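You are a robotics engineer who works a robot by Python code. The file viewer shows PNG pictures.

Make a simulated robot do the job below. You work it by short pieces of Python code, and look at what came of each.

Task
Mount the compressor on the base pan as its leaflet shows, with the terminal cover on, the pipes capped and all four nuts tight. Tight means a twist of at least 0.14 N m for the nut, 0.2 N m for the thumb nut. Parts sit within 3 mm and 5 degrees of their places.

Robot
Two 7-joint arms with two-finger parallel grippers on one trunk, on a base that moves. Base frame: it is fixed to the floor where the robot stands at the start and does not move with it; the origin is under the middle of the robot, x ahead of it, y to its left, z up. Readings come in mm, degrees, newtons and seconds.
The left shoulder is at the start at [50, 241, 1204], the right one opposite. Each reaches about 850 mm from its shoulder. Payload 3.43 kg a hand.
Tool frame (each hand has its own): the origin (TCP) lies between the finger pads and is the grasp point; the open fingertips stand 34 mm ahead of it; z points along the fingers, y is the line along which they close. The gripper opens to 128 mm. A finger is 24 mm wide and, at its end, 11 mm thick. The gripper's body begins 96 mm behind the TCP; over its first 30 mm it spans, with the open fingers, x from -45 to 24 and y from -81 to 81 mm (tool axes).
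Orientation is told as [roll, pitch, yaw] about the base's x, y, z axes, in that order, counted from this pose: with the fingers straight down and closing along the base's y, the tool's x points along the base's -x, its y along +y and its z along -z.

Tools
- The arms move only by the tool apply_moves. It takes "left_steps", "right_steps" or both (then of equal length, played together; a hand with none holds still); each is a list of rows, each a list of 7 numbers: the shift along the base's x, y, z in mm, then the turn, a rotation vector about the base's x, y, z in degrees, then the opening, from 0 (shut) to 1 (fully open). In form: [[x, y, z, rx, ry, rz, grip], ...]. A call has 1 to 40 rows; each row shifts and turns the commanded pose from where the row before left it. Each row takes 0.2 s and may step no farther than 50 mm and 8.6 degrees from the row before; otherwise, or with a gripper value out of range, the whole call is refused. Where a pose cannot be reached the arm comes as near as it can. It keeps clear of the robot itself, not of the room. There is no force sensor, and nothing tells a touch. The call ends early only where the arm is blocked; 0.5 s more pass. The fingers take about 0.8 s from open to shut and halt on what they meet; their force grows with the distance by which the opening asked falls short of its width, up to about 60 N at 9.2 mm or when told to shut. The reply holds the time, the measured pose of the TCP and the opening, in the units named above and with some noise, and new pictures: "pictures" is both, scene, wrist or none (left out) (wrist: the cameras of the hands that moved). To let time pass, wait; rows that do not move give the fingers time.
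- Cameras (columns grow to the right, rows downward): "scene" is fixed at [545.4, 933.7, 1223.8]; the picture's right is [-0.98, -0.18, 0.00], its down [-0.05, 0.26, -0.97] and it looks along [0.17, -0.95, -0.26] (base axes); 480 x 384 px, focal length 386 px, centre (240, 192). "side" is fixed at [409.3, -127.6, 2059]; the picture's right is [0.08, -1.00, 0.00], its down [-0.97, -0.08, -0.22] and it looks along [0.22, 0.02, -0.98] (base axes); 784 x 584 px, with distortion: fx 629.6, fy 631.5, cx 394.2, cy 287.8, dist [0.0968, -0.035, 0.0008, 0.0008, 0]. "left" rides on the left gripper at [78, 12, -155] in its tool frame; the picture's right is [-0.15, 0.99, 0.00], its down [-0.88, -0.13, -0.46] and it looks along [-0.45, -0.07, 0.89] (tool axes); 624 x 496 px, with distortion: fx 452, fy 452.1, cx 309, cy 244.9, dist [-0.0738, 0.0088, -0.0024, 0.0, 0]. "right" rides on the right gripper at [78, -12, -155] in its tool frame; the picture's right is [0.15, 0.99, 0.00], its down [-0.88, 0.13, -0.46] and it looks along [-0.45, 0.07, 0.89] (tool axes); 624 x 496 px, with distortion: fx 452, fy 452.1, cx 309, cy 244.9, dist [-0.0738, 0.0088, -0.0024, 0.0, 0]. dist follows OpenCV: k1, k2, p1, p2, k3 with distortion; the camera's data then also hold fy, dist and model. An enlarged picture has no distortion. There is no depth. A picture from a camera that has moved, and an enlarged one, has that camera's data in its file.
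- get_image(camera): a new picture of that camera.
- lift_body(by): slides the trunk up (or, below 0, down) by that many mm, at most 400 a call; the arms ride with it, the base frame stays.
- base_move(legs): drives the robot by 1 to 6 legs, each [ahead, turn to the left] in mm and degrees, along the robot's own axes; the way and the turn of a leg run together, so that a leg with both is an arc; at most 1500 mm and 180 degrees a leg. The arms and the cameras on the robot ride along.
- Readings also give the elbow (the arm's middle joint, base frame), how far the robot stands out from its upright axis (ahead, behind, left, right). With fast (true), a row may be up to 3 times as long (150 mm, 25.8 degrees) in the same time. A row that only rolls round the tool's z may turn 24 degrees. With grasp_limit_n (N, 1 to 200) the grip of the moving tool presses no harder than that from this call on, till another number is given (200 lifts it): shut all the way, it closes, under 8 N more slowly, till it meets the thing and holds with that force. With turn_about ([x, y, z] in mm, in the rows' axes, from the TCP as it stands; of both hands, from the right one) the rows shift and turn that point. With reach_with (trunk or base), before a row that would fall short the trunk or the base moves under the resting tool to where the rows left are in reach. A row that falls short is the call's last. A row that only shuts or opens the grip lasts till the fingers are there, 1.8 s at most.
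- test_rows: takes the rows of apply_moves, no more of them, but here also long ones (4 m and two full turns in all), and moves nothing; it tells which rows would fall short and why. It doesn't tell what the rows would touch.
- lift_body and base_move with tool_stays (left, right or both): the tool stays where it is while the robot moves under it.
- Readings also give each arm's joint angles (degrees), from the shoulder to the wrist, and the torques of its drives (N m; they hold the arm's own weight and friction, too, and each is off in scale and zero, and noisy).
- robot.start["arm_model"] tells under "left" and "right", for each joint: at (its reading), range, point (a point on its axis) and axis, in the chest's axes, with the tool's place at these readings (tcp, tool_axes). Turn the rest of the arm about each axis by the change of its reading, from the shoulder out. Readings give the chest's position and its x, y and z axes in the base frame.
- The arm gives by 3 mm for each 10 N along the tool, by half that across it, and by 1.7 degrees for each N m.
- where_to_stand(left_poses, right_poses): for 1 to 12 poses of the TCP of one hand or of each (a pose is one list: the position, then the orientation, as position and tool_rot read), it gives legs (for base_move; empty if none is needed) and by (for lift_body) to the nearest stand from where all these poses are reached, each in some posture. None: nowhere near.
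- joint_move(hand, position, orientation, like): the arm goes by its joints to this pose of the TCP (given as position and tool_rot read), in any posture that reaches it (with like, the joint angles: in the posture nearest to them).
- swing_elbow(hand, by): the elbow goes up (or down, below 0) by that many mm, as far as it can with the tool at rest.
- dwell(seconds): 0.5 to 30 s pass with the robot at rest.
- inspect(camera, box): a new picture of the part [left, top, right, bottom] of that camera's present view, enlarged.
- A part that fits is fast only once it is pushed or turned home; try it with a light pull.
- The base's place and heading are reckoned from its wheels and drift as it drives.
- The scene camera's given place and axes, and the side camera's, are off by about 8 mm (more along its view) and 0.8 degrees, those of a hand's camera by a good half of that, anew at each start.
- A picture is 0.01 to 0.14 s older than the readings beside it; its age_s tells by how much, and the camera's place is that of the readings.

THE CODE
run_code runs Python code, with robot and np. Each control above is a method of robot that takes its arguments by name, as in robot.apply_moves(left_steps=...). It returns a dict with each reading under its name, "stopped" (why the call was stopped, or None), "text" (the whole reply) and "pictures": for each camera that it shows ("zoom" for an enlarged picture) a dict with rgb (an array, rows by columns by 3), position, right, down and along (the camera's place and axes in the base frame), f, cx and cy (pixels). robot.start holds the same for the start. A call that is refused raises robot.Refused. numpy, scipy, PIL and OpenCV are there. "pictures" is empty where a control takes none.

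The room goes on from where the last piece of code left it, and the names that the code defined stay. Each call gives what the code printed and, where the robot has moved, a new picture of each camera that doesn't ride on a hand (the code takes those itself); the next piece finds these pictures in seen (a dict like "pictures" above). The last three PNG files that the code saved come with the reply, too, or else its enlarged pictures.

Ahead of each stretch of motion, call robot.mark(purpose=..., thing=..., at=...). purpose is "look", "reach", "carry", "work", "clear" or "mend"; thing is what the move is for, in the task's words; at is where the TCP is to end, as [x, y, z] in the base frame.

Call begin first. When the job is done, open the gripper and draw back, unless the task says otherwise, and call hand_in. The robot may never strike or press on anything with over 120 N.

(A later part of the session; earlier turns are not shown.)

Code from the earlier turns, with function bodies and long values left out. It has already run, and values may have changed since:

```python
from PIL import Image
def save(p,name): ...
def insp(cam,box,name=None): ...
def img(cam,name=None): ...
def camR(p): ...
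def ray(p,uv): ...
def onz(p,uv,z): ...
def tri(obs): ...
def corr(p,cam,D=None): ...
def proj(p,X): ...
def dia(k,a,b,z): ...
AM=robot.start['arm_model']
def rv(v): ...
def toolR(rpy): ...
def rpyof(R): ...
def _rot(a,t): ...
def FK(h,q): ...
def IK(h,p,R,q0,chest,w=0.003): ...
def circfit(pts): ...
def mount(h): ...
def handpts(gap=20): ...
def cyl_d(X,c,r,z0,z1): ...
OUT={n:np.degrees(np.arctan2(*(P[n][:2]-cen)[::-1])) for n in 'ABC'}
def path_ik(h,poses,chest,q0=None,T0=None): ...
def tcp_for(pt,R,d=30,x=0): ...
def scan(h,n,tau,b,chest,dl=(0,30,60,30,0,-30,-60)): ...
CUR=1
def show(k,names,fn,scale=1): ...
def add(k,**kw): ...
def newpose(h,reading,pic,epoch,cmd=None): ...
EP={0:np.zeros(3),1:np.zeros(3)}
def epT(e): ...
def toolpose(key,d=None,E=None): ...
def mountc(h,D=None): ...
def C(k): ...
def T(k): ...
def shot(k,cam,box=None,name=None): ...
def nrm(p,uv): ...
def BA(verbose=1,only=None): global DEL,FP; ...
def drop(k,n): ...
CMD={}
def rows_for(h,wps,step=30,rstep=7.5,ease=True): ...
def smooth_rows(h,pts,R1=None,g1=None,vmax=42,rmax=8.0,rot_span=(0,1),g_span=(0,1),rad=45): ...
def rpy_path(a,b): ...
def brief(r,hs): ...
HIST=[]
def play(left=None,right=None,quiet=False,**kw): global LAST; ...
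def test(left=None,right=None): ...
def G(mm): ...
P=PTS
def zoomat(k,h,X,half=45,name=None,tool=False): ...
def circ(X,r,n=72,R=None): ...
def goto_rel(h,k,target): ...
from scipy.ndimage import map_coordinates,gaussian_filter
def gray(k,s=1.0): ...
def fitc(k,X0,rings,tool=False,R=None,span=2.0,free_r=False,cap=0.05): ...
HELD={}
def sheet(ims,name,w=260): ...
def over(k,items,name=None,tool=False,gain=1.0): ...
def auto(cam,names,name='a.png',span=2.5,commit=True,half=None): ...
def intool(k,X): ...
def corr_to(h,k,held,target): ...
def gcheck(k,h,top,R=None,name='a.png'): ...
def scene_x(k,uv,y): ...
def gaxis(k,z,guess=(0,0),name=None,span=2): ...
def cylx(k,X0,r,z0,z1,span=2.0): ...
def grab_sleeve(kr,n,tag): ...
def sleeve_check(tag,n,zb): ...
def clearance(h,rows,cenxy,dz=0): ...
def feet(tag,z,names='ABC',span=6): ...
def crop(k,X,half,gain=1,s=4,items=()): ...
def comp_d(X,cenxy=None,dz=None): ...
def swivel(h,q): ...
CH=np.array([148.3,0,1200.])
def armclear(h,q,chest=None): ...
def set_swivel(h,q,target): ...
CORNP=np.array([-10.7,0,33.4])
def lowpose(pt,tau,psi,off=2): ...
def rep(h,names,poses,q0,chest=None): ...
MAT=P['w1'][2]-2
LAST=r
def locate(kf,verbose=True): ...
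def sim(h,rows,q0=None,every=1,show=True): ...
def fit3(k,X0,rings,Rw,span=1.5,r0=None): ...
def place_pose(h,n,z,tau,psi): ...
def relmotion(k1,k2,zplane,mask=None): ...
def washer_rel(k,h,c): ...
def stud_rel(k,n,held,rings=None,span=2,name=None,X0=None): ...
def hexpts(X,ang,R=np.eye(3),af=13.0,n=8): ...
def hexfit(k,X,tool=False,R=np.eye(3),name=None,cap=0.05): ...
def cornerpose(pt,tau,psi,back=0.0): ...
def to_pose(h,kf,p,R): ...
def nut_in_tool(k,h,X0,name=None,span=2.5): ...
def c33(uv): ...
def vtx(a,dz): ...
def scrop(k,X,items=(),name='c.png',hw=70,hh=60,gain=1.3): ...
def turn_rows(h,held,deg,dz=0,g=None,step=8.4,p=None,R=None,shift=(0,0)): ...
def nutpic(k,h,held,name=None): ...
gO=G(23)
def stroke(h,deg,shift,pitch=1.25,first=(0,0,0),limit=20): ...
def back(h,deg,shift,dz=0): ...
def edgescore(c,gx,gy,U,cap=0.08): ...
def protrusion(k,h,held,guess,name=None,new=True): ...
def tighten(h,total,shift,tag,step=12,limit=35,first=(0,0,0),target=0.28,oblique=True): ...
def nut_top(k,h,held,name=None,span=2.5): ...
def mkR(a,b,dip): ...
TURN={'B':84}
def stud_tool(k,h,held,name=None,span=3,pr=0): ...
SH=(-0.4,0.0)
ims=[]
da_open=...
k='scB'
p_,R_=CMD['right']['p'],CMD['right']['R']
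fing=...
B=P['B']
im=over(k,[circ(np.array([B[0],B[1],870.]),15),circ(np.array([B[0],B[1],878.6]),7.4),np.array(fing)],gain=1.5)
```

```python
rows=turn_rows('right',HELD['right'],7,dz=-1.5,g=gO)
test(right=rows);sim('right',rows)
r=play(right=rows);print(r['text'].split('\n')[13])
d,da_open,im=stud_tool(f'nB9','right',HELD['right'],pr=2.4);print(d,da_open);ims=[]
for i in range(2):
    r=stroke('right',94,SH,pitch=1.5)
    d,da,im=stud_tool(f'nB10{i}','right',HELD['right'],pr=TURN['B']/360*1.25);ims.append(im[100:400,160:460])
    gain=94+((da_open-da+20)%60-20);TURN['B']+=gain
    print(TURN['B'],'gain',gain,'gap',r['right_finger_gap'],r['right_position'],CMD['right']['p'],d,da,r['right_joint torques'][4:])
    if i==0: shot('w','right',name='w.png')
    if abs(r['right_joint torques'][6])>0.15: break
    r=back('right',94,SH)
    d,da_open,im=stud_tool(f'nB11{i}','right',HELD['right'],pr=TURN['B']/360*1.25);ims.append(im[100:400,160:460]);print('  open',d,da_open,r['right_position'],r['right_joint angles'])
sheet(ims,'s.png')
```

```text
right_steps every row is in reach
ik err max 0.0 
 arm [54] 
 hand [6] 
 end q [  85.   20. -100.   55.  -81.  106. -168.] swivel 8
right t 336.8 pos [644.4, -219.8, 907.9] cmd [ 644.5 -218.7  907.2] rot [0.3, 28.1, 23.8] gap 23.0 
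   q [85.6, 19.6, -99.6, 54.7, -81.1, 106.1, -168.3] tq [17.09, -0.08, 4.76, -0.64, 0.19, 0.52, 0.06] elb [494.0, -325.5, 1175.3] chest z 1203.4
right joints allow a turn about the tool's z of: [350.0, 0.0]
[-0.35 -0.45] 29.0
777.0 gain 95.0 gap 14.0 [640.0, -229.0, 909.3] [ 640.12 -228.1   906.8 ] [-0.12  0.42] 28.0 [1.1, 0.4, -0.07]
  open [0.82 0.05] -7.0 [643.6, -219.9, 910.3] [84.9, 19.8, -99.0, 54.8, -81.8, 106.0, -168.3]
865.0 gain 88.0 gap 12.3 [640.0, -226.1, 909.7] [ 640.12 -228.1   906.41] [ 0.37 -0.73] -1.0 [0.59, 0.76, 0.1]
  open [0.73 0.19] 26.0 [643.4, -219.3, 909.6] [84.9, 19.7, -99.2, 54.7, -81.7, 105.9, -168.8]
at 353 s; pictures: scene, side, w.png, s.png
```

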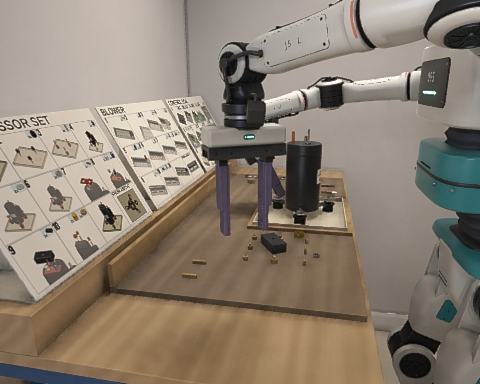

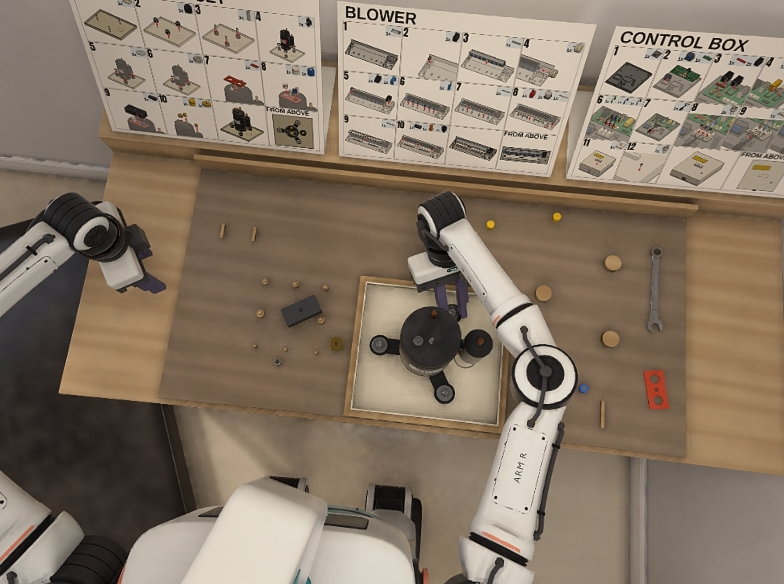

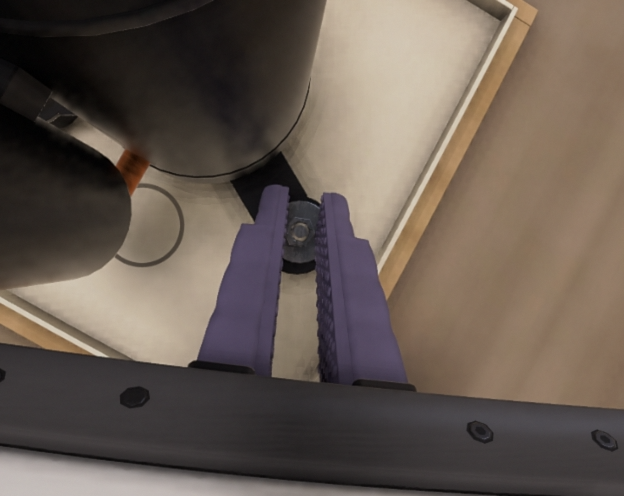

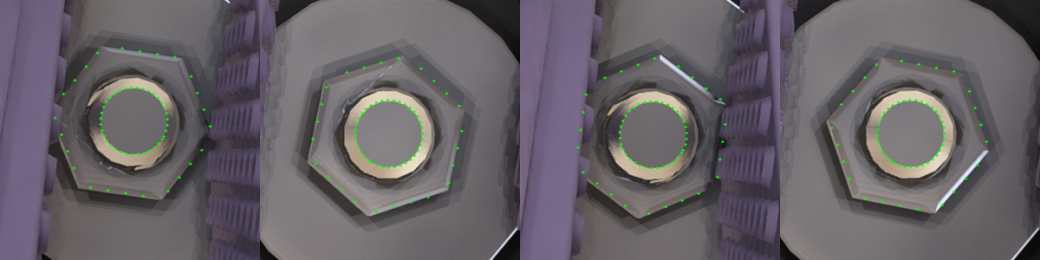

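```python
ims=[]
for i in range(4):
    r=stroke('right',94,SH if i else (-0.9,0),pitch=1.0,first=(0.5,0,0) if i==0 else (0,0,0))
    if i==0: SH=(-0.9,0)
    d,da,im=stud_tool(f'nB12{i}','right',HELD['right'],pr=TURN['B']/360*1.25);ims.append(im[100:400,160:460])
    gain=94+((da_open-da+20)%60-20);TURN['B']+=gain
    print(TURN['B'],'gain',gain,'gap',r['right_finger_gap'],r['right_position'],CMD['right']['p'],d,da,r['right_joint torques'][4:])
    if abs(r['right_joint torques'][6])>0.17: break
    r=back('right',94,SH)
    d,da_open,im=stud_tool(f'nB13{i}','right',HELD['right'],pr=TURN['B']/360*1.25);ims.append(im[100:400,160:460]);print('  open',d,da_open,r['right_position'],r['right_joint angles'])
sheet(ims,'s.png')
zoomat('scB','scene',P['B'],20)
im=over('scB',[circ(np.array([B[0],B[1],870.]),15)],gain=1.5)
Image.fromarray(im[100:330,130:370]).resize((960,920),Image.BICUBIC).save('c.png')
```

```text
958.0 gain 93.0 gap 14.0 [640.3, -228.4, 909.2] [ 640.12 -228.1   906.15] [ 0.19 -0.54] 27.0 [0.57, 0.4, 0.06]
  open [ 0.07 -0.05] -10.0 [645.5, -219.3, 909.9] [85.6, 19.8, -99.6, 54.9, -81.1, 105.9, -168.5]
1044.0 gain 86.0 gap 11.9 [640.1, -227.2, 909.8] [ 640.12 -228.1   905.88] [-0.07  0.33] -2.0 [1.24, 0.64, 0.04]
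  open [ 0.4  -0.09] 25.0 [643.7, -219.5, 909.8] [85.0, 20.0, -98.8, 55.5, -82.2, 105.9, -167.9]
1138.0 gain 94.0 gap 14.1 [640.3, -226.9, 909.2] [ 640.12 -228.1   905.62] [ 0.12 -0.42] 25.0 [1.0, 0.73, 0.0]
  open [ 0.14 -0.07] -9.0 [644.0, -218.6, 909.7] [85.2, 19.5, -99.2, 54.6, -81.7, 106.2, -168.5]
1226.0 gain 88.0 gap 12.0 [640.2, -228.7, 909.9] [ 640.12 -228.1   905.36] [-0.09  0.37] -3.0 [1.1, 0.79, 0.02]
  open [ 0.47 -0.16] 26.0 [644.7, -218.3, 909.5] [85.9, 19.8, -100.0, 55.4, -81.0, 105.9, -168.1]
at 382 s; pictures: scene, side, s.png, c.png
```

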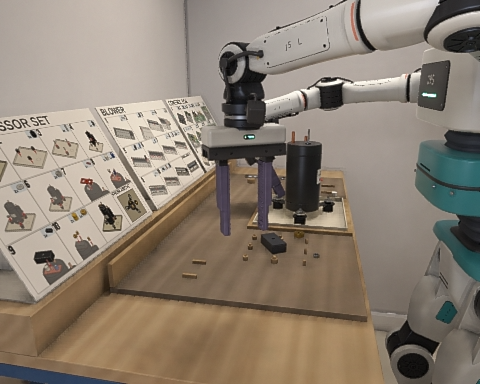

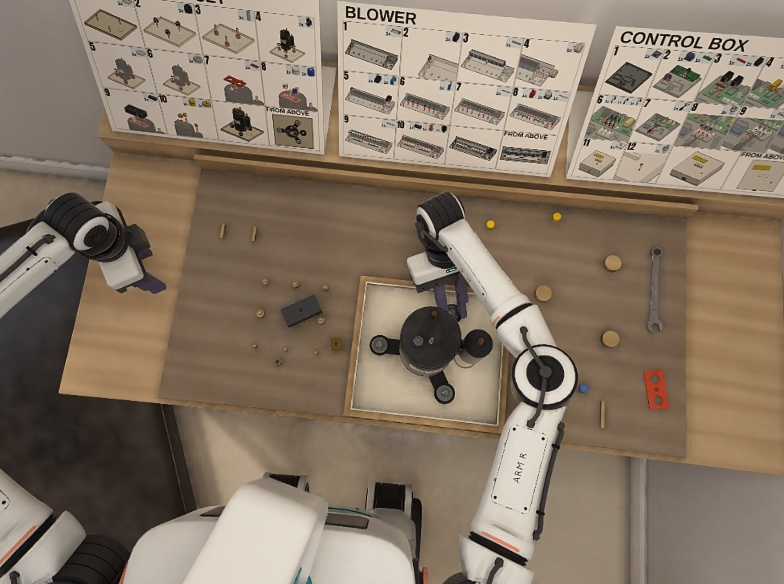

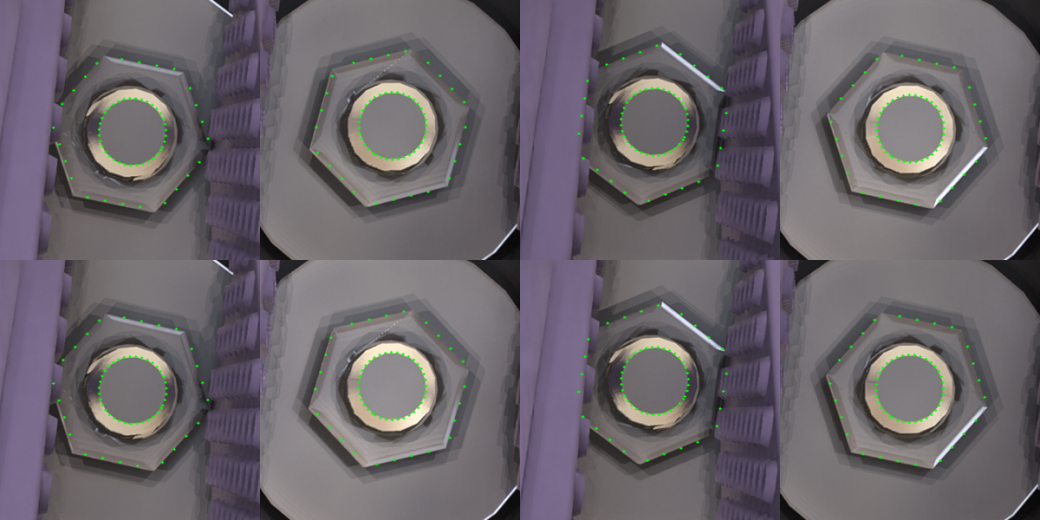

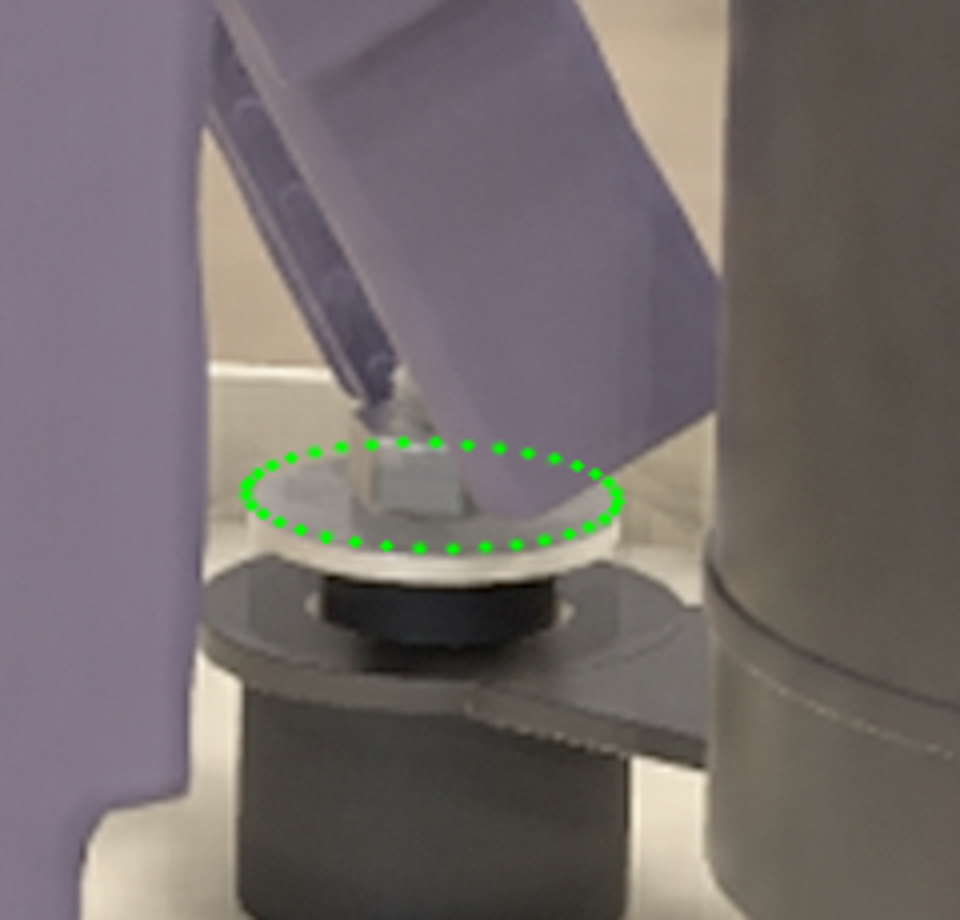

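```python
r=stroke('right',94,SH,pitch=1.0);TURN['B']+=94
d,da,im=stud_tool('nB14','right',HELD['right'],pr=4.5);print(r['right_finger_gap'],r['right_position'],d,da,r['right_joint torques'][4:])
ret=60+(da%60) if da>10 else 60+da
print('return',ret)
r=back('right',ret,np.array(SH)*ret/94,dz=-0.8)
d,da_open,im=stud_tool('nB15','right',HELD['right'],'s.png',pr=4.5);print('  open',d,da_open,r['right_position'],CMD['right']['p'],rpyof(CMD['right']['R'])[2]-OUT['B'])
```

```text
13.9 [641.1, -228.0, 909.3] [ 0.07 -0.4 ] 26.0 [1.08, 0.58, -0.01]
return 86.0
  open [0.14 0.16] -3.0 [645.9, -218.8, 909.1] [ 645.3  -219.65  904.3 ] 46.99999999999996
at 389 s; pictures: scene, side, s.png
```

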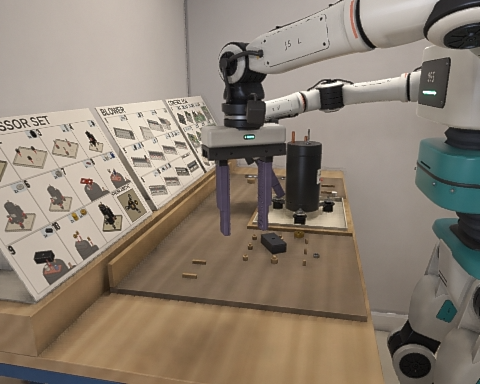

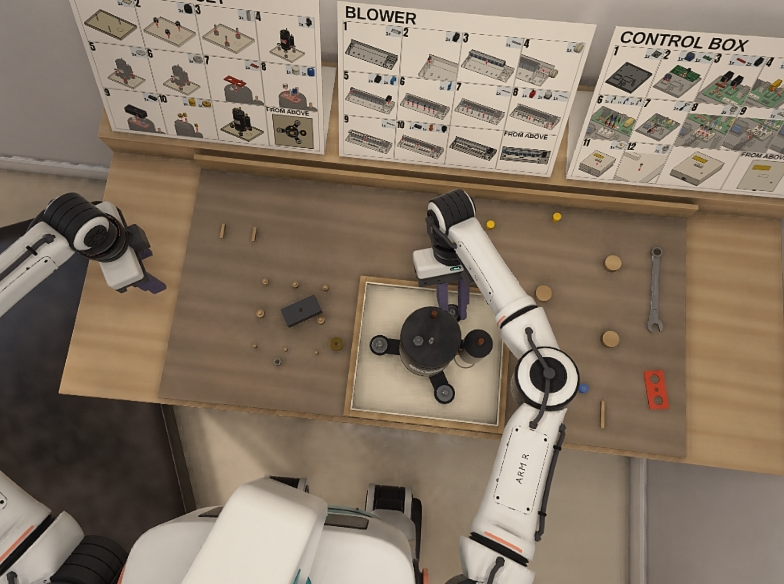

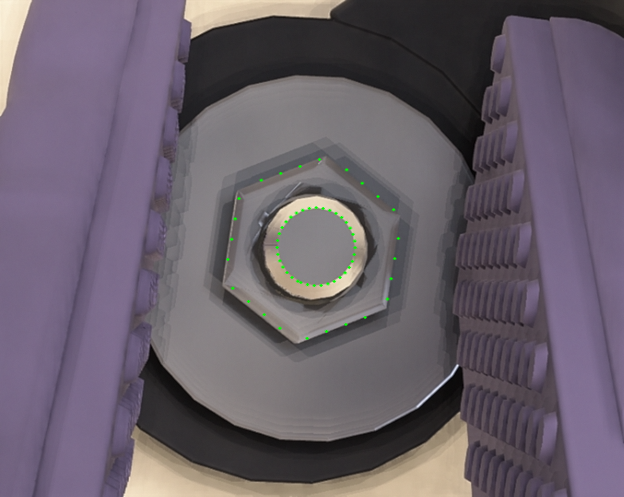

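```python
for hh in HIST[-48:]:
    if hh[0]=='right': print(round(hh[1],1),hh[2].round(1),(hh[4]-hh[2]).round(1),round(rpyof(hh[3])[2]-OUT['B']),hh[7],hh[8])
print(LAST['text'])
```

```text
268.2 [815.9  71.7 891.5] [-0.4  2.2 -0.7] -107 [17.46 -1.61  3.74 -1.27  0.07 -0.48  0.03] 23.8
269.7 [815.   71.6 868.5] [-0.1  0.6 -0.4] -105 [18.06 -1.06  3.15 -0.75  0.   -0.61  0.03] 20.6
271.0 [815.   71.6 868.2] [ 0.   0.5 -0.3] -105 [17.76 -1.68  3.53 -0.96  0.08 -0.54  0.02] 12.4
276.6 [ 645.6 -219.5  928.5] [-0.5 -0.3  0.4] 48 [16.57 -0.34  4.97 -0.82  0.26  0.55  0.  ] 12.3
277.7 [ 645.6 -219.5  912.2] [-0.9 -0.2  0.2] 48 [17.56 -0.54  5.   -0.7  -0.01  0.23  0.06] 12.3
280.5 [ 641.7 -228.   911. ] [-0.7 -0.2  1.6] -36 [14.51  0.55  7.16 -0.45  0.3  -0.74  0.02] 12.3
281.2 [ 641.7 -228.   911. ] [1.  1.  0.2] -36 [14.61  0.06  6.61  0.14  0.56  0.1  -0.04] 23.3
283.5 [ 645.6 -219.5  911. ] [-1.5  0.   1.2] 48 [17.45 -0.48  4.47 -0.71  0.14  0.5   0.  ] 23.3
286.9 [ 640.5 -228.1  910.7] [ 0.2 -1.1  1.7] -36 [13.04 -0.56  6.35  0.99  1.24  0.41 -0.01] 14.0
289.8 [ 645.6 -219.5  910.7] [-0.2  0.8 -0.2] 48 [17.72 -0.86  4.77 -0.49  0.08  0.59  0.  ] 22.7
293.7 [ 640.5 -228.1  910.4] [ 0.5 -0.2  0.6] -36 [14.67  0.68  6.05  0.42  0.59 -0.18 -0.02] 12.4
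296.7 [ 645.6 -219.5  910.4] [0.3 1.1 0.2] 48 [17.44 -0.69  4.53 -0.4   0.07  0.49 -0.01] 23.4
300.1 [ 640.5 -228.1  910.1] [1.1 0.8 0.9] -36 [13.79 -1.08  6.71  0.5   1.06  0.08 -0.07] 13.9
303.2 [ 645.6 -219.5  910.1] [0.7 0.3 2.7] 48 [17.47 -0.42  4.38 -0.5   0.06  0.59 -0.01] 22.8
306.9 [ 640.5 -228.   909.9] [0.4 0.7 0.2] -36 [14.59 -0.65  6.52  0.76  1.3   0.51 -0.03] 12.3
309.9 [ 644.8 -219.5  909.9] [-0.3  0.8  1.4] 48 [17.26  0.21  4.76 -0.68  0.25  0.49  0.04] 23.5
313.3 [ 640.5 -228.   909.6] [ 0.8 -0.8  3.2] -36 [13.21 -0.68  6.63  1.2   1.43  0.13  0.05] 12.4
316.1 [ 644.8 -219.5  909.6] [0.6 0.8 3. ] 48 [17.47 -0.72  4.42 -0.31  0.08  0.55 -0.02] 23.2
319.7 [ 640.5 -228.   909.3] [ 1.  -0.   3.5] -36 [13.71 -1.34  5.89  1.47  1.26  0.36  0.06] 12.2
322.7 [ 644.8 -219.5  909.3] [0.5 0.  1.6] 48 [17.51 -0.88  4.44 -0.41  0.08  0.59 -0.05] 23.7
326.5 [ 640.5 -228.   909. ] [ 0.  -2.4  2.1] -36 [12.64 -0.79  6.44  1.67  1.46  0.28 -0.1 ] 12.4
329.5 [ 644.8 -219.5  909. ] [ 0.4 -0.4  1.7] 48 [16.72 -0.57  4.61 -0.82  0.09  0.4  -0.04] 23.1
333.0 [ 640.5 -228.   908.7] [ 1.5 -1.1  2.5] -36 [14.58 -1.16  7.05  1.24  1.66  0.34  0.  ] 12.0
336.2 [ 644.8 -219.5  908.7] [ 1.4 -1.1  2.8] 48 [17.51 -0.65  4.54 -0.32  0.11  0.58 -0.05] 23.0
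336.8 [ 644.5 -218.7  907.2] [-0.1 -1.1  0.7] 55 [17.09 -0.08  4.76 -0.64  0.19  0.52  0.06] 23.0
341.4 [ 640.1 -228.1  906.8] [-0.1 -0.9  2.5] -39 [13.9   0.09  6.77  0.47  1.1   0.4  -0.07] 14.0
345.5 [ 644.5 -218.7  906.8] [-0.9 -1.2  3.5] 55 [16.56 -0.79  4.67 -0.5   0.09  0.49 -0.04] 23.0
349.6 [ 640.1 -228.1  906.4] [-0.1  2.   3.3] -39 [14.2   1.45  6.26 -0.13  0.59  0.76  0.1 ] 12.3
353.1 [ 644.5 -218.7  906.4] [-1.1 -0.6  3.2] 55 [17.36 -0.34  4.6  -0.33  0.05  0.53 -0.04] 23.5
357.0 [ 640.1 -228.1  906.1] [ 0.2 -0.3  3.1] -39 [13.44  1.16  6.55  0.4   0.57  0.4   0.06] 14.0
360.2 [ 645.  -218.7  906.1] [ 0.5 -0.6  3.8] 55 [17.41 -0.75  4.67 -0.64  0.14  0.55  0.04] 22.7
364.2 [ 640.1 -228.1  905.9] [-0.   0.9  3.9] -39 [13.08 -0.42  6.27  1.34  1.24  0.64  0.04] 11.9
367.7 [ 645.  -218.7  905.9] [-1.3 -0.8  3.9] 55 [16.99  0.09  4.92 -0.82  0.18  0.49  0.03] 23.0
371.5 [ 640.1 -228.1  905.6] [0.2 1.2 3.6] -39 [14.74  0.68  6.88  0.39  1.    0.73  0.  ] 14.1
374.8 [ 645.  -218.7  905.6] [-1.   0.1  4.1] 55 [17.41 -0.76  4.85 -0.82  0.14  0.61  0.05] 22.8
378.8 [ 640.1 -228.1  905.4] [ 0.1 -0.6  4.5] -39 [13.61  0.44  6.56  0.88  1.1   0.79  0.02] 12.0
382.3 [ 645.  -218.7  905.4] [-0.3  0.4  4.1] 55 [17.38 -0.86  4.52 -0.54  0.1   0.59 -0.04] 22.9
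386.1 [ 640.1 -228.1  905.1] [1.  0.1 4.2] -39 [14.21  1.01  7.13  0.74  1.08  0.58 -0.01] 13.9
389.4 [ 645.3 -219.6  904.3] [0.6 0.8 4.8] 47 [17.68 -0.03  4.78 -0.1   0.2   0.53  0.01] 22.9
time: 389.4
left_position: [648.9, 321.4, 1003.6]
left_tool_rot: [-0.4, 0.0, -60.0]
left_finger_gap: 56.2
left_joint angles: [117.7, 49.6, -124.5, 89.5, 108.3, -78.1, -27.3]
left_joint torques: [12.54, -2.48, 6.31, -1.12, 0.13, 0.01, -0.07]
left_elbow: [391.4, 464.3, 1294.8]
right_position: [645.9, -218.8, 909.1]
right_tool_rot: [0.6, 28.1, 16.2]
right_finger_gap: 22.9
right_joint angles: [83.3, 20.4, -96.0, 52.4, -81.5, 106.6, -163.4]
right_joint torques: [17.68, -0.03, 4.78, -0.1, 0.2, 0.53, 0.01]
right_elbow: [490.4, -330.2, 1169.7]
right joints allow a turn about the tool's z of: [340.0, -10.0]
trunk travel left (down, up): [-376.0, 25.0]
robot x, y, heading: [148.7, 1.2, -0.1]
stands out: [663.0, 280.0, 539.0, 395.0]
chest position: [147.4, -0.6, 1207.7]
chest axes: [[1.0, -0.0006, 0.0], [0.0006, 1.0, 0.0], [0.0, 0.0, 1.0]]
at 389 s; pictures: none, as the robot has not moved
```

```python
dn=tighten('right',84,np.array(SH)*.9,'B',step=21,first=(0,0,-0.8));print(dn)
d,da,im=stud_tool('nB16','right',HELD['right'],'s.png',pr=4.8);print(d,da,LAST['right_position'])
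```

```text
grip 12.0 [16.6, -0.6, 5.0, -0.54, 0.17, 0.62, -0.09]
21 gap 12.0 tq [0.07, 0.2, 0.44, -0.07] yaw -5.4 -5.3
42 gap 12.0 tq [0.25, 0.71, 0.63, 0.01] yaw -26.3 -26.3
63 gap 12.0 tq [0.32, 0.7, 0.8, 0.0] yaw -47.3 -47.3
84 gap 12.0 tq [0.9, 0.65, 0.6, -0.01] yaw -68.0 -68.3
None
[0.05 0.02] 0.0 [640.9, -228.0, 908.4]
at 394 s; pictures: scene, side, s.png
```

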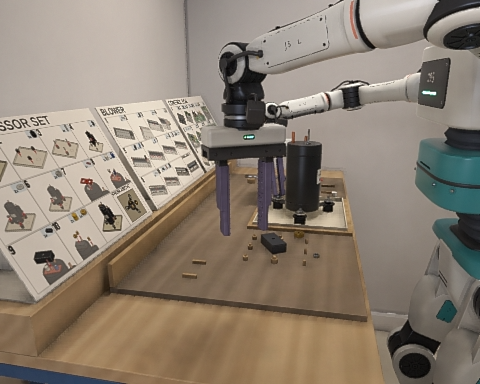

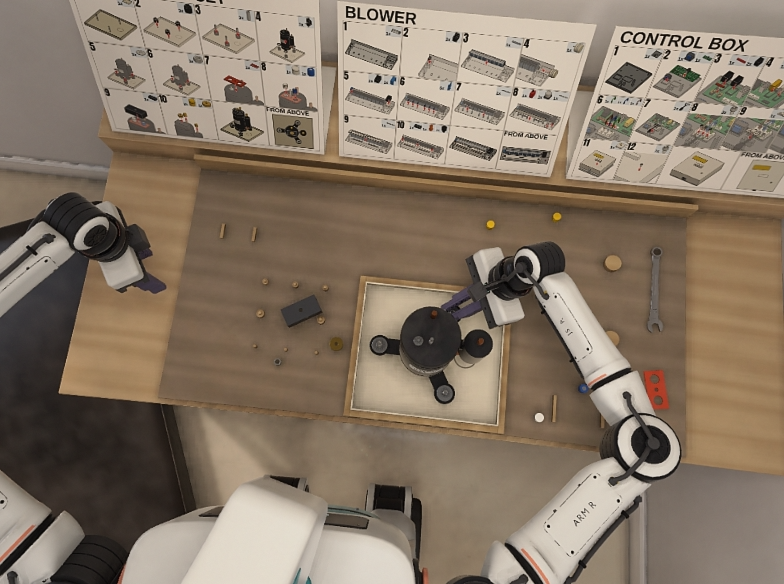

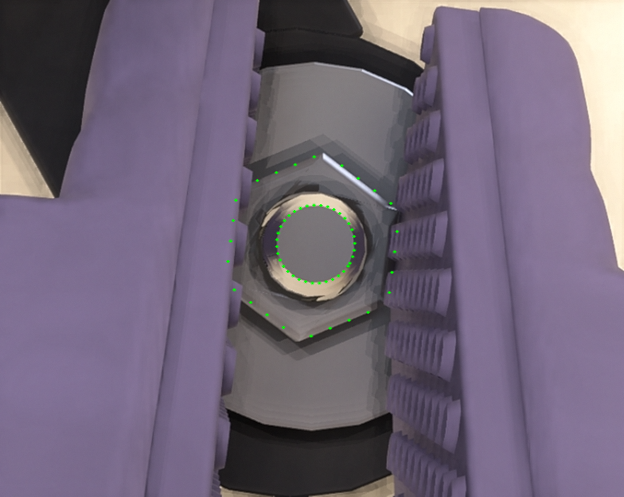

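```python
TURN['B']+=84
r=back('right',60,np.array(SH)*60/94,dz=-0.3)
d,da_open,im=stud_tool('nB17','right',HELD['right'],pr=4.8);print('  open',d,da_open,r['right_position'],r['right_joint torques'][4:])
dn=tighten('right',60,np.array(SH)*.64,'B',step=12,first=(d[0],d[1],0) if np.linalg.norm(d)>0.5 else (0,0,0));print(dn)
d,da,im=stud_tool('nB18','right',HELD['right'],'s.png',pr=5);print(d,da,LAST['right_position'])
```

```text
open [0.02 0.05] -3.0 [645.6, -223.8, 907.8] [0.32, 0.34, 0.03]
grip 12.0 [16.85, -0.19, 4.86, -0.08, 0.37, 0.44, 0.03]
12 gap 12.0 tq [0.47, 0.57, 0.36, 0.0] yaw -20.2 -20.3
24 gap 12.0 tq [0.79, 0.88, 0.39, 0.07] yaw -31.9 -32.3
36 gap 12.0 tq [0.45, 1.17, 0.51, 0.08] yaw -44.0 -44.3
48 gap 12.1 tq [0.2, 0.8, 0.35, 0.23] yaw -55.9 -56.3
60 gap 12.4 tq [0.63, 0.61, 0.45, 0.31] yaw -67.6 -68.3
None
[ 0.45 -0.73] 7.0 [640.7, -227.4, 909.3]
at 402 s; pictures: scene, side, s.png
```

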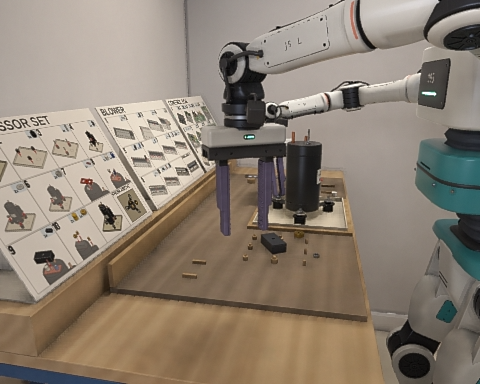

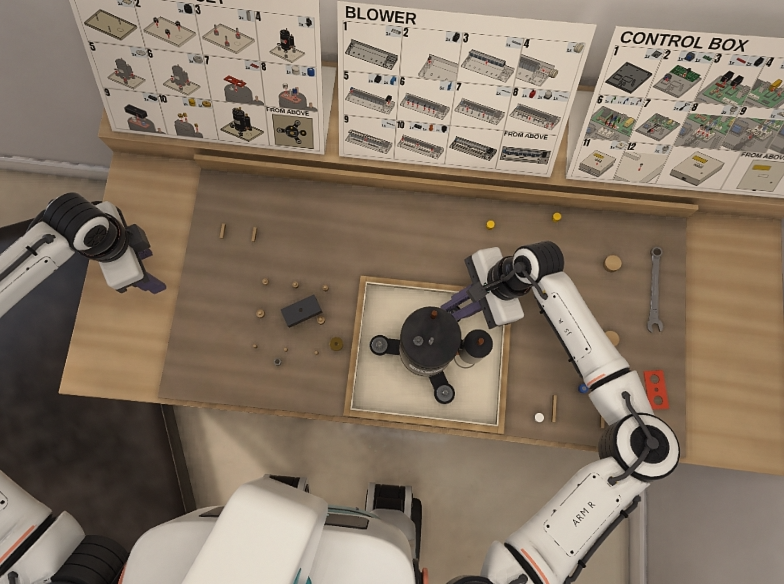

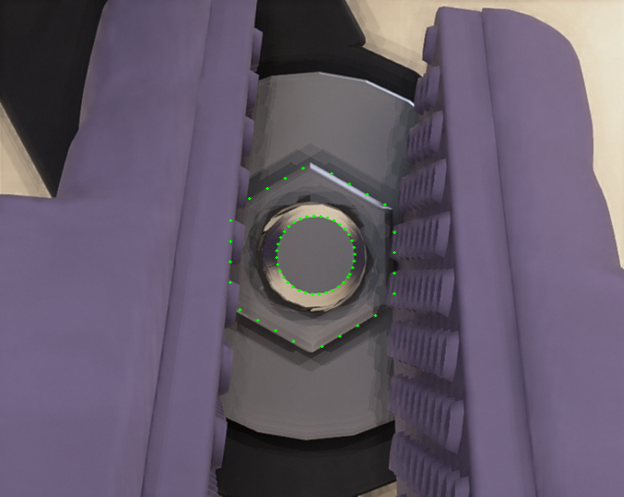

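```python
r=robot.get_image(camera='right');print(r['text'][:600]);print(r.keys())
print(P['nut1'] if 'nut1' in P else [k for k in P])
print({k:v.round(1) for k,v in P.items()})
```

```text
taken
dict_keys(['stopped', 'text', 'taken', 'pictures'])
[522.27 108.49 837.11]
{'slL': array([548.5, 155.1, 862.7]), 'slM': array([546.8,  95.1, 862.8]), 'slR': array([545.2,  35.1, 862.7]), 'nut1': array([522.3, 108.5, 837.1]), 'thumb': array([564.9,  -2.2, 844.1]), 'covH': array([624.2,  72.3, 853.6]), 'cov1': array([621.7, 111.8, 853.5]), 'cov2': array([657. ,  50.2, 853.5]), 'cov3': array([626.3,  32.7, 853.3]), 'cov4': array([591.2,  94.8, 853.4]), 'p1': array([613.3, 152.9, 846.6]), 'p2': array([610.2,  33. , 846.2]), 'p3': array([676.7,  91.1, 845. ]), 'p4': array([675.2,  31.2, 845. ]), 'A': array([566.6, -87.6, 881.1]), 'B': array([ 639.1, -221.5,  881.1]), 'C': array([ 486.9, -217.2,  881.2]), 'ring': array([ 561.6, -255.5,  835.9]), 'blue': array([ 518.7, -480.9,  847.4]), 'white': array([ 458.1, -398.6,  845.1]), 'gask': array([ 529.6, -619. ,  835.3]), 'cstud': array([ 684.4, -488.9, 1077.2]), 'pipe1': array([ 727.5, -490.1, 1069. ]), 'pipe2': array([ 693.2, -569. , 1046.9]), 'w1': array([830.1, 166.2, 833. ]), 'nut3': array([821.2,  76.6, 837.1]), 'nut2': array([766.6, 219.7, 837.1]), 'w2': array([875. , -81.9, 833. ]), 'w3': array([ 824.5, -218.9,  833. ]), 'y1': array([ 832.1, -290.8,  846.5]), 'g2': array([768.6, -68.5, 860.6]), 'g3': array([ 761.5, -266.7,  860.7]), 'g1': array([567.6, 219.8, 860.7]), 'y2': array([ 858.8, -423.3,  846.5]), 'fA': array([ 697.8, -401.3,  850.1]), 'fC': array([ 618. , -530.9,  850.1]), 'term': array([ 684.9, -468.5, 1050. ]), 'tbase': array([ 685.1, -468.3, 1042.8]), 'cstud2': array([ 553.3, -175.2, 1087.9]), 'pipe12': array([ 596.4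, -176.3, 1079.7]), 'pipe22': array([ 562.1, -255.3, 1057.6]), 'term2': array([ 553.8, -154.8, 1060.7]), 'tbase2': array([ 553.9, -154.6, 1053.5])}
at 402 s; pictures: none, as the robot has not moved
```

```python
ch=np.array([CH[0],CH[1],1206.])
def scanC(h,tau,held,q0,rng=range(-80,81,10),ch=ch,n='C'):
    out=[];q=np.array(q0,float)
    for dphi in rng:
        psi=OUT[n]+dphi+(0 if tau>0 else 180);R=toolR([0,tau,psi]);p=np.array([*P[n][:2],877])-R@held
        q,e=IK(h,p,R,q,ch,w=0.02);q,e=IK(h,p,R,q,ch,w=0.02)
        pts=FK(h,q)[2]+ch
        out.append((dphi,round(e,1),round(float(comp_d(p+handpts(24)@R.T).min()),1),round(armclear(h,q,ch)),q.round().astype(int).tolist(),pts[3].round().tolist(),pts[5].round().tolist(),round(float(np.linalg.norm(pts[5]-pts[1])))))
    for o in out: print(o)
qL=np.array(LAST['left_joint angles'])
for tau in(20,28):
    print('left',tau);scanC('left',tau,HELD['right'],[60,0,-90,50,90,-70,-80])
print(AM['left']['range'])
```

```text
left 20
(-80, np.float64(0.0), -15.6, 66, [85, -15, -100, 88, 68, -70, -122], [490.0, 139.0, 1178.0], [435.0, -152.0, 1130.0], 465)
(-70, np.float64(0.0), -4.4, 73, [85, -18, -100, 87, 67, -73, -111], [486.0, 128.0, 1177.0], [424.0, -162.0, 1130.0], 468)
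(-60, np.float64(0.0), 6.2, 79, [84, -20, -99, 86, 65, -78, -101], [481.0, 117.0, 1172.0], [416.0, -174.0, 1130.0], 475)
(-50, np.float64(6.8), 6.4, 82, [70, -20, -90, 85, 51, -92, -98], [466.0, 116.0, 1110.0], [411.0, -179.0, 1130.0], 477)
(-40, np.float64(18.1), 6.9, 83, [70, -20, -90, 85, 50, -94, -89], [466.0, 116.0, 1109.0], [409.0, -178.0, 1129.0], 476)
(-30, np.float64(29.5), 8.9, 82, [70, -20, -90, 85, 51, -96, -80], [466.0, 116.0, 1109.0], [410.0, -178.0, 1129.0], 476)
(-20, np.float64(40.7), 12.0, 81, [70, -20, -90, 85, 52, -97, -70], [466.0, 116.0, 1111.0], [413.0, -179.0, 1130.0], 478)
(-10, np.float64(51.3), 15.6, 78, [71, -20, -90, 84, 54, -99, -61], [467.0, 116.0, 1113.0], [418.0, -180.0, 1131.0], 480)
(0, np.float64(61.1), 17.7, 74, [72, -20, -90, 83, 56, -100, -52], [469.0, 116.0, 1117.0], [424.0, -181.0, 1132.0], 484)
(10, np.float64(69.8), 15.4, 70, [73, -20, -90, 82, 59, -100, -43], [470.0, 116.0, 1122.0], [431.0, -182.0, 1134.0], 488)
(20, np.float64(77.4), 11.7, 65, [74, -20, -90, 80, 63, -101, -34], [472.0, 116.0, 1127.0], [440.0, -183.0, 1136.0], 493)
(30, np.float64(83.5), 2.5, 61, [75, -20, -90, 78, 66, -101, -25], [473.0, 116.0, 1132.0], [450.0, -183.0, 1138.0], 498)
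(40, np.float64(88.2), -5.5, 55, [76, -20, -90, 76, 70, -101, -16], [474.0, 116.0, 1136.0], [461.0, -184.0, 1140.0], 504)
(50, np.float64(91.2), -8.8, 47, [77, -20, -90, 75, 73, -100, -8], [475.0, 116.0, 1140.0], [471.0, -184.0, 1141.0], 510)
(60, np.float64(92.5), -14.0, 39, [77, -20, -90, 73, 77, -100, 1], [476.0, 116.0, 1143.0], [482.0, -184.0, 1142.0], 516)
(70, np.float64(92.2), -21.4, 31, [78, -20, -90, 71, 80, -99, 10], [476.0, 116.0, 1146.0], [493.0, -184.0, 1142.0], 521)
(80, np.float64(90.2), -23.0, 23, [78, -20, -90, 68, 84, -98, 18], [477.0, 116.0, 1148.0], [504.0, -183.0, 1142.0], 527)
left 28
(-80, np.float64(0.0), 0.1, 79, [85, -12, -103, 97, 58, -66, -113], [496.0, 157.0, 1177.0], [413.0, -125.0, 1116.0], 434)
(-70, np.float64(0.0), 7.3, 88, [84, -15, -103, 96, 56, -72, -102], [491.0, 141.0, 1173.0], [398.0, -140.0, 1116.0], 439)
(-60, np.float64(0.0), 7.6, 97, [84, -19, -102, 93, 55, -77, -93], [483.0, 123.0, 1170.0], [386.0, -156.0, 1116.0], 448)
(-50, np.float64(1.7), 6.9, 103, [63, -20, -90, 90, 37, -96, -97], [453.0, 116.0, 1079.0], [378.0, -172.0, 1116.0], 460)
(-40, np.float64(17.8), 7.6, 104, [63, -20, -90, 90, 36, -99, -88], [451.0, 116.0, 1076.0], [377.0, -172.0, 1114.0], 459)
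(-30, np.float64(33.8), 9.6, 102, [63, -20, -90, 90, 36, -102, -80], [451.0, 116.0, 1076.0], [378.0, -173.0, 1114.0], 461)
(-20, np.float64(49.4), 12.7, 98, [63, -20, -90, 89, 38, -104, -71], [453.0, 116.0, 1079.0], [383.0, -174.0, 1114.0], 463)
(-10, np.float64(64.2), 16.3, 92, [65, -20, -90, 88, 41, -105, -62], [456.0, 116.0, 1084.0], [390.0, -175.0, 1116.0], 467)
(0, np.float64(77.9), 18.4, 86, [66, -20, -90, 86, 45, -106, -52], [459.0, 116.0, 1092.0], [399.0, -177.0, 1118.0], 472)
(10, np.float64(90.1), 16.1, 78, [68, -20, -90, 85, 50, -107, -43], [463.0, 116.0, 1101.0], [410.0, -179.0, 1122.0], 478)
(20, np.float64(100.6), 12.4, 71, [70, -20, -90, 83, 55, -107, -34], [466.0, 116.0, 1110.0], [423.0, -181.0, 1126.0], 485)
(30, np.float64(109.1), 9.4, 63, [72, -20, -90, 80, 60, -106, -25], [469.0, 116.0, 1119.0], [437.0, -182.0, 1130.0], 492)
(40, np.float64(115.5), 4.9, 56, [74, -20, -90, 78, 66, -106, -16], [472.0, 116.0, 1127.0], [451.0, -184.0, 1133.0], 500)
(50, np.float64(119.7), -6.7, 49, [75, -20, -90, 75, 71, -105, -7], [473.0, 116.0, 1134.0], [466.0, -184.0, 1136.0], 507)
(60, np.float64(121.6), -14.0, 37, [76, -20, -90, 73, 76, -105, 1], [475.0, 116.0, 1139.0], [481.0, -184.0, 1138.0], 515)
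(70, np.float64(121.2), -21.3, 26, [77, -20, -90, 70, 81, -104, 9], [476.0, 116.0, 1143.0], [496.0, -184.0, 1138.0], 523)
(80, np.float64(118.5), -21.4, 16, [78, -20, -90, 67, 85, -102, 18], [476.0, 116.0, 1146.0], [510.0, -182.0, 1138.0], 530)
[[-66.0, 170.0], [-23.0, 147.0], [-147.0, 147.0], [2.0, 144.0], [-164.0, 164.0], [-115.0, 115.0], [-172.0, 172.0]]
at 402 s; pictures: none, as the robot has not moved
```

```python
def feas(h,tau,held,ch,n='C',q0=[40,60,-70,130,-50,20,30]):
    res=[];q=np.array(q0,float)
    for dphi in range(-85,56,5):
        R=toolR([0,tau,OUT[n]+dphi]);p=np.array([*P[n][:2],877])-R@held
        q,e=IK(h,p,R,q,ch,w=0.02);q,e=IK(h,p,R,q,ch,w=0.02)
        c=min(float(comp_d(p+handpts(g)@R.T).min()) for g in(13,23))
        w=p-236*R[:,2];d=np.linalg.norm(w-(ch+[50,-241,0]))
        res.append((dphi,e,c,d,q[3]))
    ok=[r for r in res if r[2]>=5.5 and r[3]>=236]
    return res,ok
for bx,dz in((0,0),(0,20),(40,0),(60,0),(80,0)):
    for tau in(16,20,24,28):
        res,ok=feas('right',tau,HELD['right'],ch+[-bx,0,dz])
        print(bx,dz,tau,[r[0] for r in ok],'min d',round(min(r[3] for r in res if -45<r[0]<25)))
```

```text
0 0 16 [-50, -45, -40, -35, -10, -5, 0, 5, 10, 15] min d 235
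0 0 20 [-60, 10, 15, 20, 25] min d 220
0 0 24 [-65, 20, 25, 30] min d 206
0 0 28 [-75, -70, 20, 25, 30, 35] min d 194
0 20 16 [-50, -45, -40, -35, -30, -25, -20, -15, -10, -5, 0, 5, 10, 15] min d 242
0 20 20 [-60, -55, -50, 0, 5, 10, 15, 20, 25] min d 227
0 20 24 [-65, -60, 10, 15, 20, 25, 30] min d 215
0 20 28 [-75, -70, -65, 15, 20, 25, 30, 35] min d 204
40 0 16 [-50, -45, -40, -35, -30, -25, -20, -15, -10, -5, 0, 5, 10, 15] min d 273
40 0 20 [-60, -55, -50, -45, -40, -35, -30, -25, -20, -15, -10, -5, 0, 5, 10, 15, 20, 25] min d 257
40 0 24 [-65, -60, -55, -50, -45, -40, -35, -30, -25, -20, -15, -10, -5, 0, 5, 10, 15, 20, 25, 30] min d 243
40 0 28 [-75, -70, -65, -60, -55, -50, -45, -5, 0, 5, 10, 15, 20, 25, 30, 35] min d 230
60 0 16 [-50, -45, -40, -35, -30, -25, -20, -15, -10, -5, 0, 5, 10, 15] min d 293
60 0 20 [-60, -55, -50, -45, -40, -35, -30, -25, -20, -15, -10, -5, 0, 5, 10, 15, 20, 25] min d 277
60 0 24 [-65, -60, -55, -50, -45, -40, -35, -30, -25, -20, -15, -10, -5, 0, 5, 10, 15, 20, 25, 30] min d 262
60 0 28 [-75, -70, -65, -60, -55, -50, -45, -40, -35, -30, -25, -20, -15, -10, -5, 0, 5, 10, 15, 20, 25, 30, 35] min d 248
80 0 16 [-50, -45, -40, -35, -30, -25, -20, -15, -10, -5, 0, 5, 10, 15] min d 312
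80 0 20 [-60, -55, -50, -45, -40, -35, -30, -25, -20, -15, -10, -5, 0, 5, 10, 15, 20, 25] min d 296
80 0 24 [-65, -60, -55, -50, -45, -40, -35, -30, -25, -20, -15, -10, -5, 0, 5, 10, 15, 20, 25, 30] min d 281
80 0 28 [-75, -70, -65, -60, -55, -50, -45, -40, -35, -30, -25, -20, -15, -10, -5, 0, 5, 10, 15, 20, 25, 30, 35] min d 267
at 402 s; pictures: none, as the robot has not moved
```

```python
zoomat('sn1','side',P['nut1'],48)
im=over('sn1',[hexpts(P['nut1'],10,np.eye(3),12.9)]+[circ(np.array([*P[n][:2],841.]),4) for n in('slL','slM','slR')],'a.png',gain=1.4)
zoomat('sn2','scene',P['nut1'],32)
im=over('sn2',[circ(P['nut1'],7)]+[circ(np.array([*P[n][:2],841.]),4) for n in('slL','slM','slR')],'b.png',gain=1.4)
print(EP,CUR)
```

```text
{0: array([-2.02, -0.48, -0.15]), 1: array([0., 0., 0.])} 1
at 402 s; pictures: a.png, b.png
```

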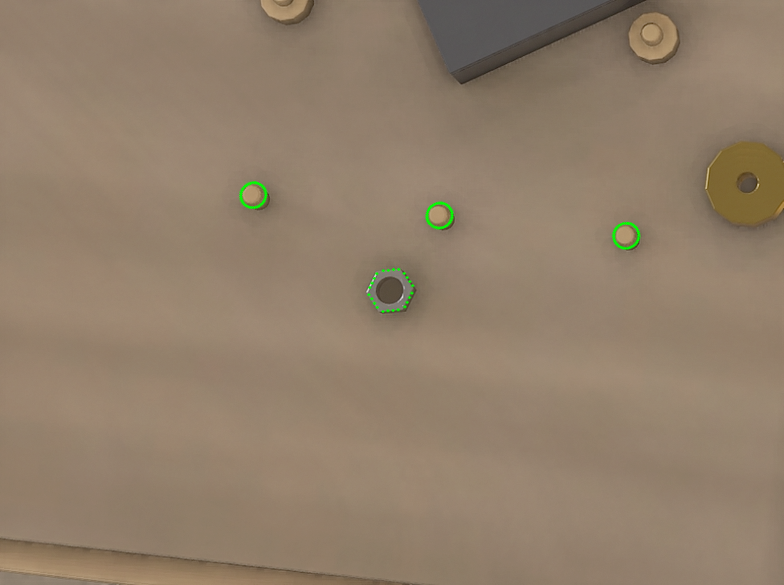

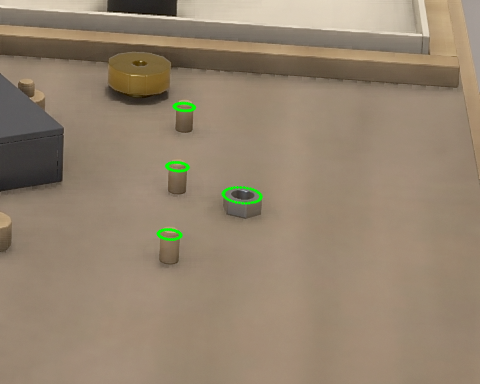

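```python
CMD['right']['p'][2]+=4.6   # re-sync with the measured height
print(CMD['right']['p'],LAST['right_position'])
BX=62
pN,RN=cornerpose([*P['nut1'][:2],MAT+1.8],28,-80,back=0.5)
print(pN,RN.T@(P['nut1']-pN))
p=CMD['right']['p'];hover=pN+[BX,0,38]
for via in ([[690,-215,960],[700,-80,1000],[620,80,985]],[[690,-215,975],[690,-60,1010],[610,80,990]]):
    rr=[[0,0,0,0,0,0,gO]]+smooth_rows('right',[p+[3,-4,30]]+via+[hover],RN,g1=G(22),rot_span=(0.15,0.9));rr=[x[:6]+[gO] for x in rr]
    print(len(rr));q,o=sim('right',rr);test(right=rr)
ch2=np.array([CH[0]-BX,CH[1],1206.])
for z in(38,0):
    q2,e=IK('right',pN+[0,0,z],RN,q,ch2,w=0.02);print(q2.round(),e,armclear('right',q2,ch2),(FK('right',q2)[2]+ch2)[[3,5]])
```

```text
[ 640.36 -228.02  907.5 ] [640.7, -227.4, 909.3]
[523.44 101.86 867.28] [-8.22 -0.   29.8 ]
15
ik err max 0.0 
 arm [ 93 107 118 120 115 111 110 100  88  81  74  62  45  29  16] 
 hand [  7  11  24  40  40  38  42  41  47  66  90 106 107  99  93] 
 end q [ 83.  12. -98.  85. -81.  56. -32.] swivel 3
right_steps every row is in reach
15
ik err max 0.0 
 arm [ 93 108 121 127 123 117 115 106  95  87  79  66  48  30  16] 
 hand [  7  11  22  37  42  35  40  43  51  68  92 105 107  99  93] 
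 end q [ 83.  12. -98.  85. -81.  56. -32.] swivel 3
right_steps every row is in reach
[ 83.  12. -98.  85. -81.  55. -32.] 1.6022660206974417e-05 42.767891525506315 [[ 441.28 -285.25 1167.02]
 [ 542.64   -7.23 1113.66]]
[  80.   11. -100.   82.  -83.   53.  -34.] 0.0006517248173990784 25.075992525006086 [[ 438.64 -280.31 1146.55]
 [ 542.64   -7.23 1075.66]]
at 402 s; pictures: scene, side
```

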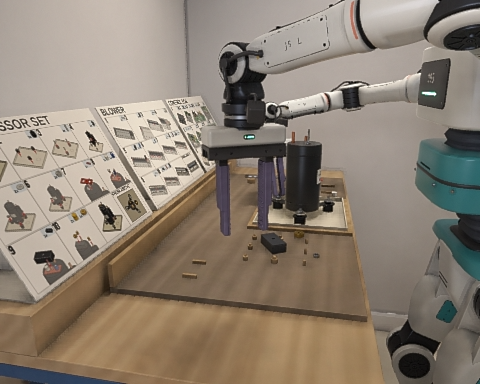

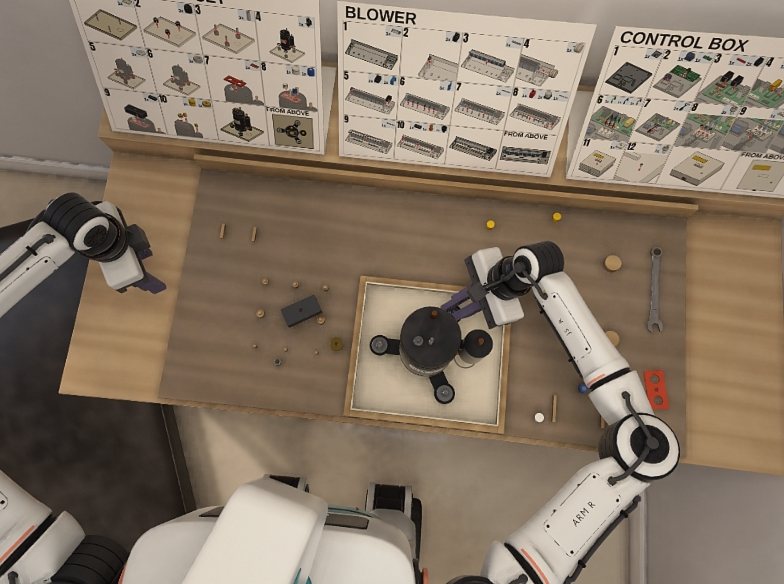

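```python
robot.mark(purpose='clear',thing='nut',at=[690.,-215.,965.])
play(right=[[0,0,0,0,0,0,gO]],quiet=True)
hover=pN+[BX,0,85]
robot.mark(purpose='reach',thing='nut',at=[float(x) for x in pN])
rr=smooth_rows('right',[CMD['right']['p']+[4,-5,30],[690,-215,965],[700,-70,1005],[635,75,1000],hover],RN,g1=gO,rot_span=(0.15,0.9))
sim('right',rr)
r=play(right=rr)
r=robot.base_move(legs=[[-BX,0]]);LAST=r;print(r['text'])
```

```text
ik err max 0.0 
 arm [107 119 122 118 114 112 107  98  91  86  79  69  59  51] 
 hand [ 12  23  38  43  40  43  45  52  66  89 108 115 116 114] 
 end q [ 88.  13. -95.  87. -78.  59. -30.] swivel 3
right t 406.7 pos [585.7, 101.4, 953.7] cmd [585.4 101.9 952.3] rot [0.4, 28.0, -79.7] gap 23.2 
   q [89.1, 12.2, -96.4, 86.5, -76.9, 58.3, -30.4] tq [14.53, -0.72, 6.87, 0.13, 0.17, -0.55, 0.02] elb [504.7, -288.7, 1196.2] chest z 1205.5
time: 407.9
left_position: [587.1, 322.3, 1005.7]
left_tool_rot: [-0.2, 0.1, -59.9]
left_finger_gap: 56.2
left_joint angles: [117.9, 49.6, -124.3, 89.4, 108.4, -78.6, -27.4]
left_joint torques: [12.2, -3.17, 6.34, -1.13, 0.03, 0.04, -0.04]
left_elbow: [329.3, 466.6, 1292.6]
right_position: [522.7, 102.9, 954.3]
right_tool_rot: [0.4, 28.0, -79.6]
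right_finger_gap: 23.2
right_joint angles: [89.1, 12.2, -96.5, 86.6, -77.0, 58.3, -30.3]
right_joint torques: [14.65, -0.64, 7.15, -0.11, 0.18, -0.47, 0.06]
right_elbow: [444.4, -286.4, 1198.0]
trunk travel left (down, up): [-375.0, 26.0]
robot x, y, heading: [86.5, -1.9, -0.3]
stands out: [570.0, 280.0, 539.0, 346.0]
chest position: [86.3, -1.8, 1204.7]
chest axes: [[1.0, 0.0003, 0.0006], [-0.0003, 1.0, 0.0], [-0.0006, 0.0, 1.0]]
at 408 s; pictures: scene, side
```

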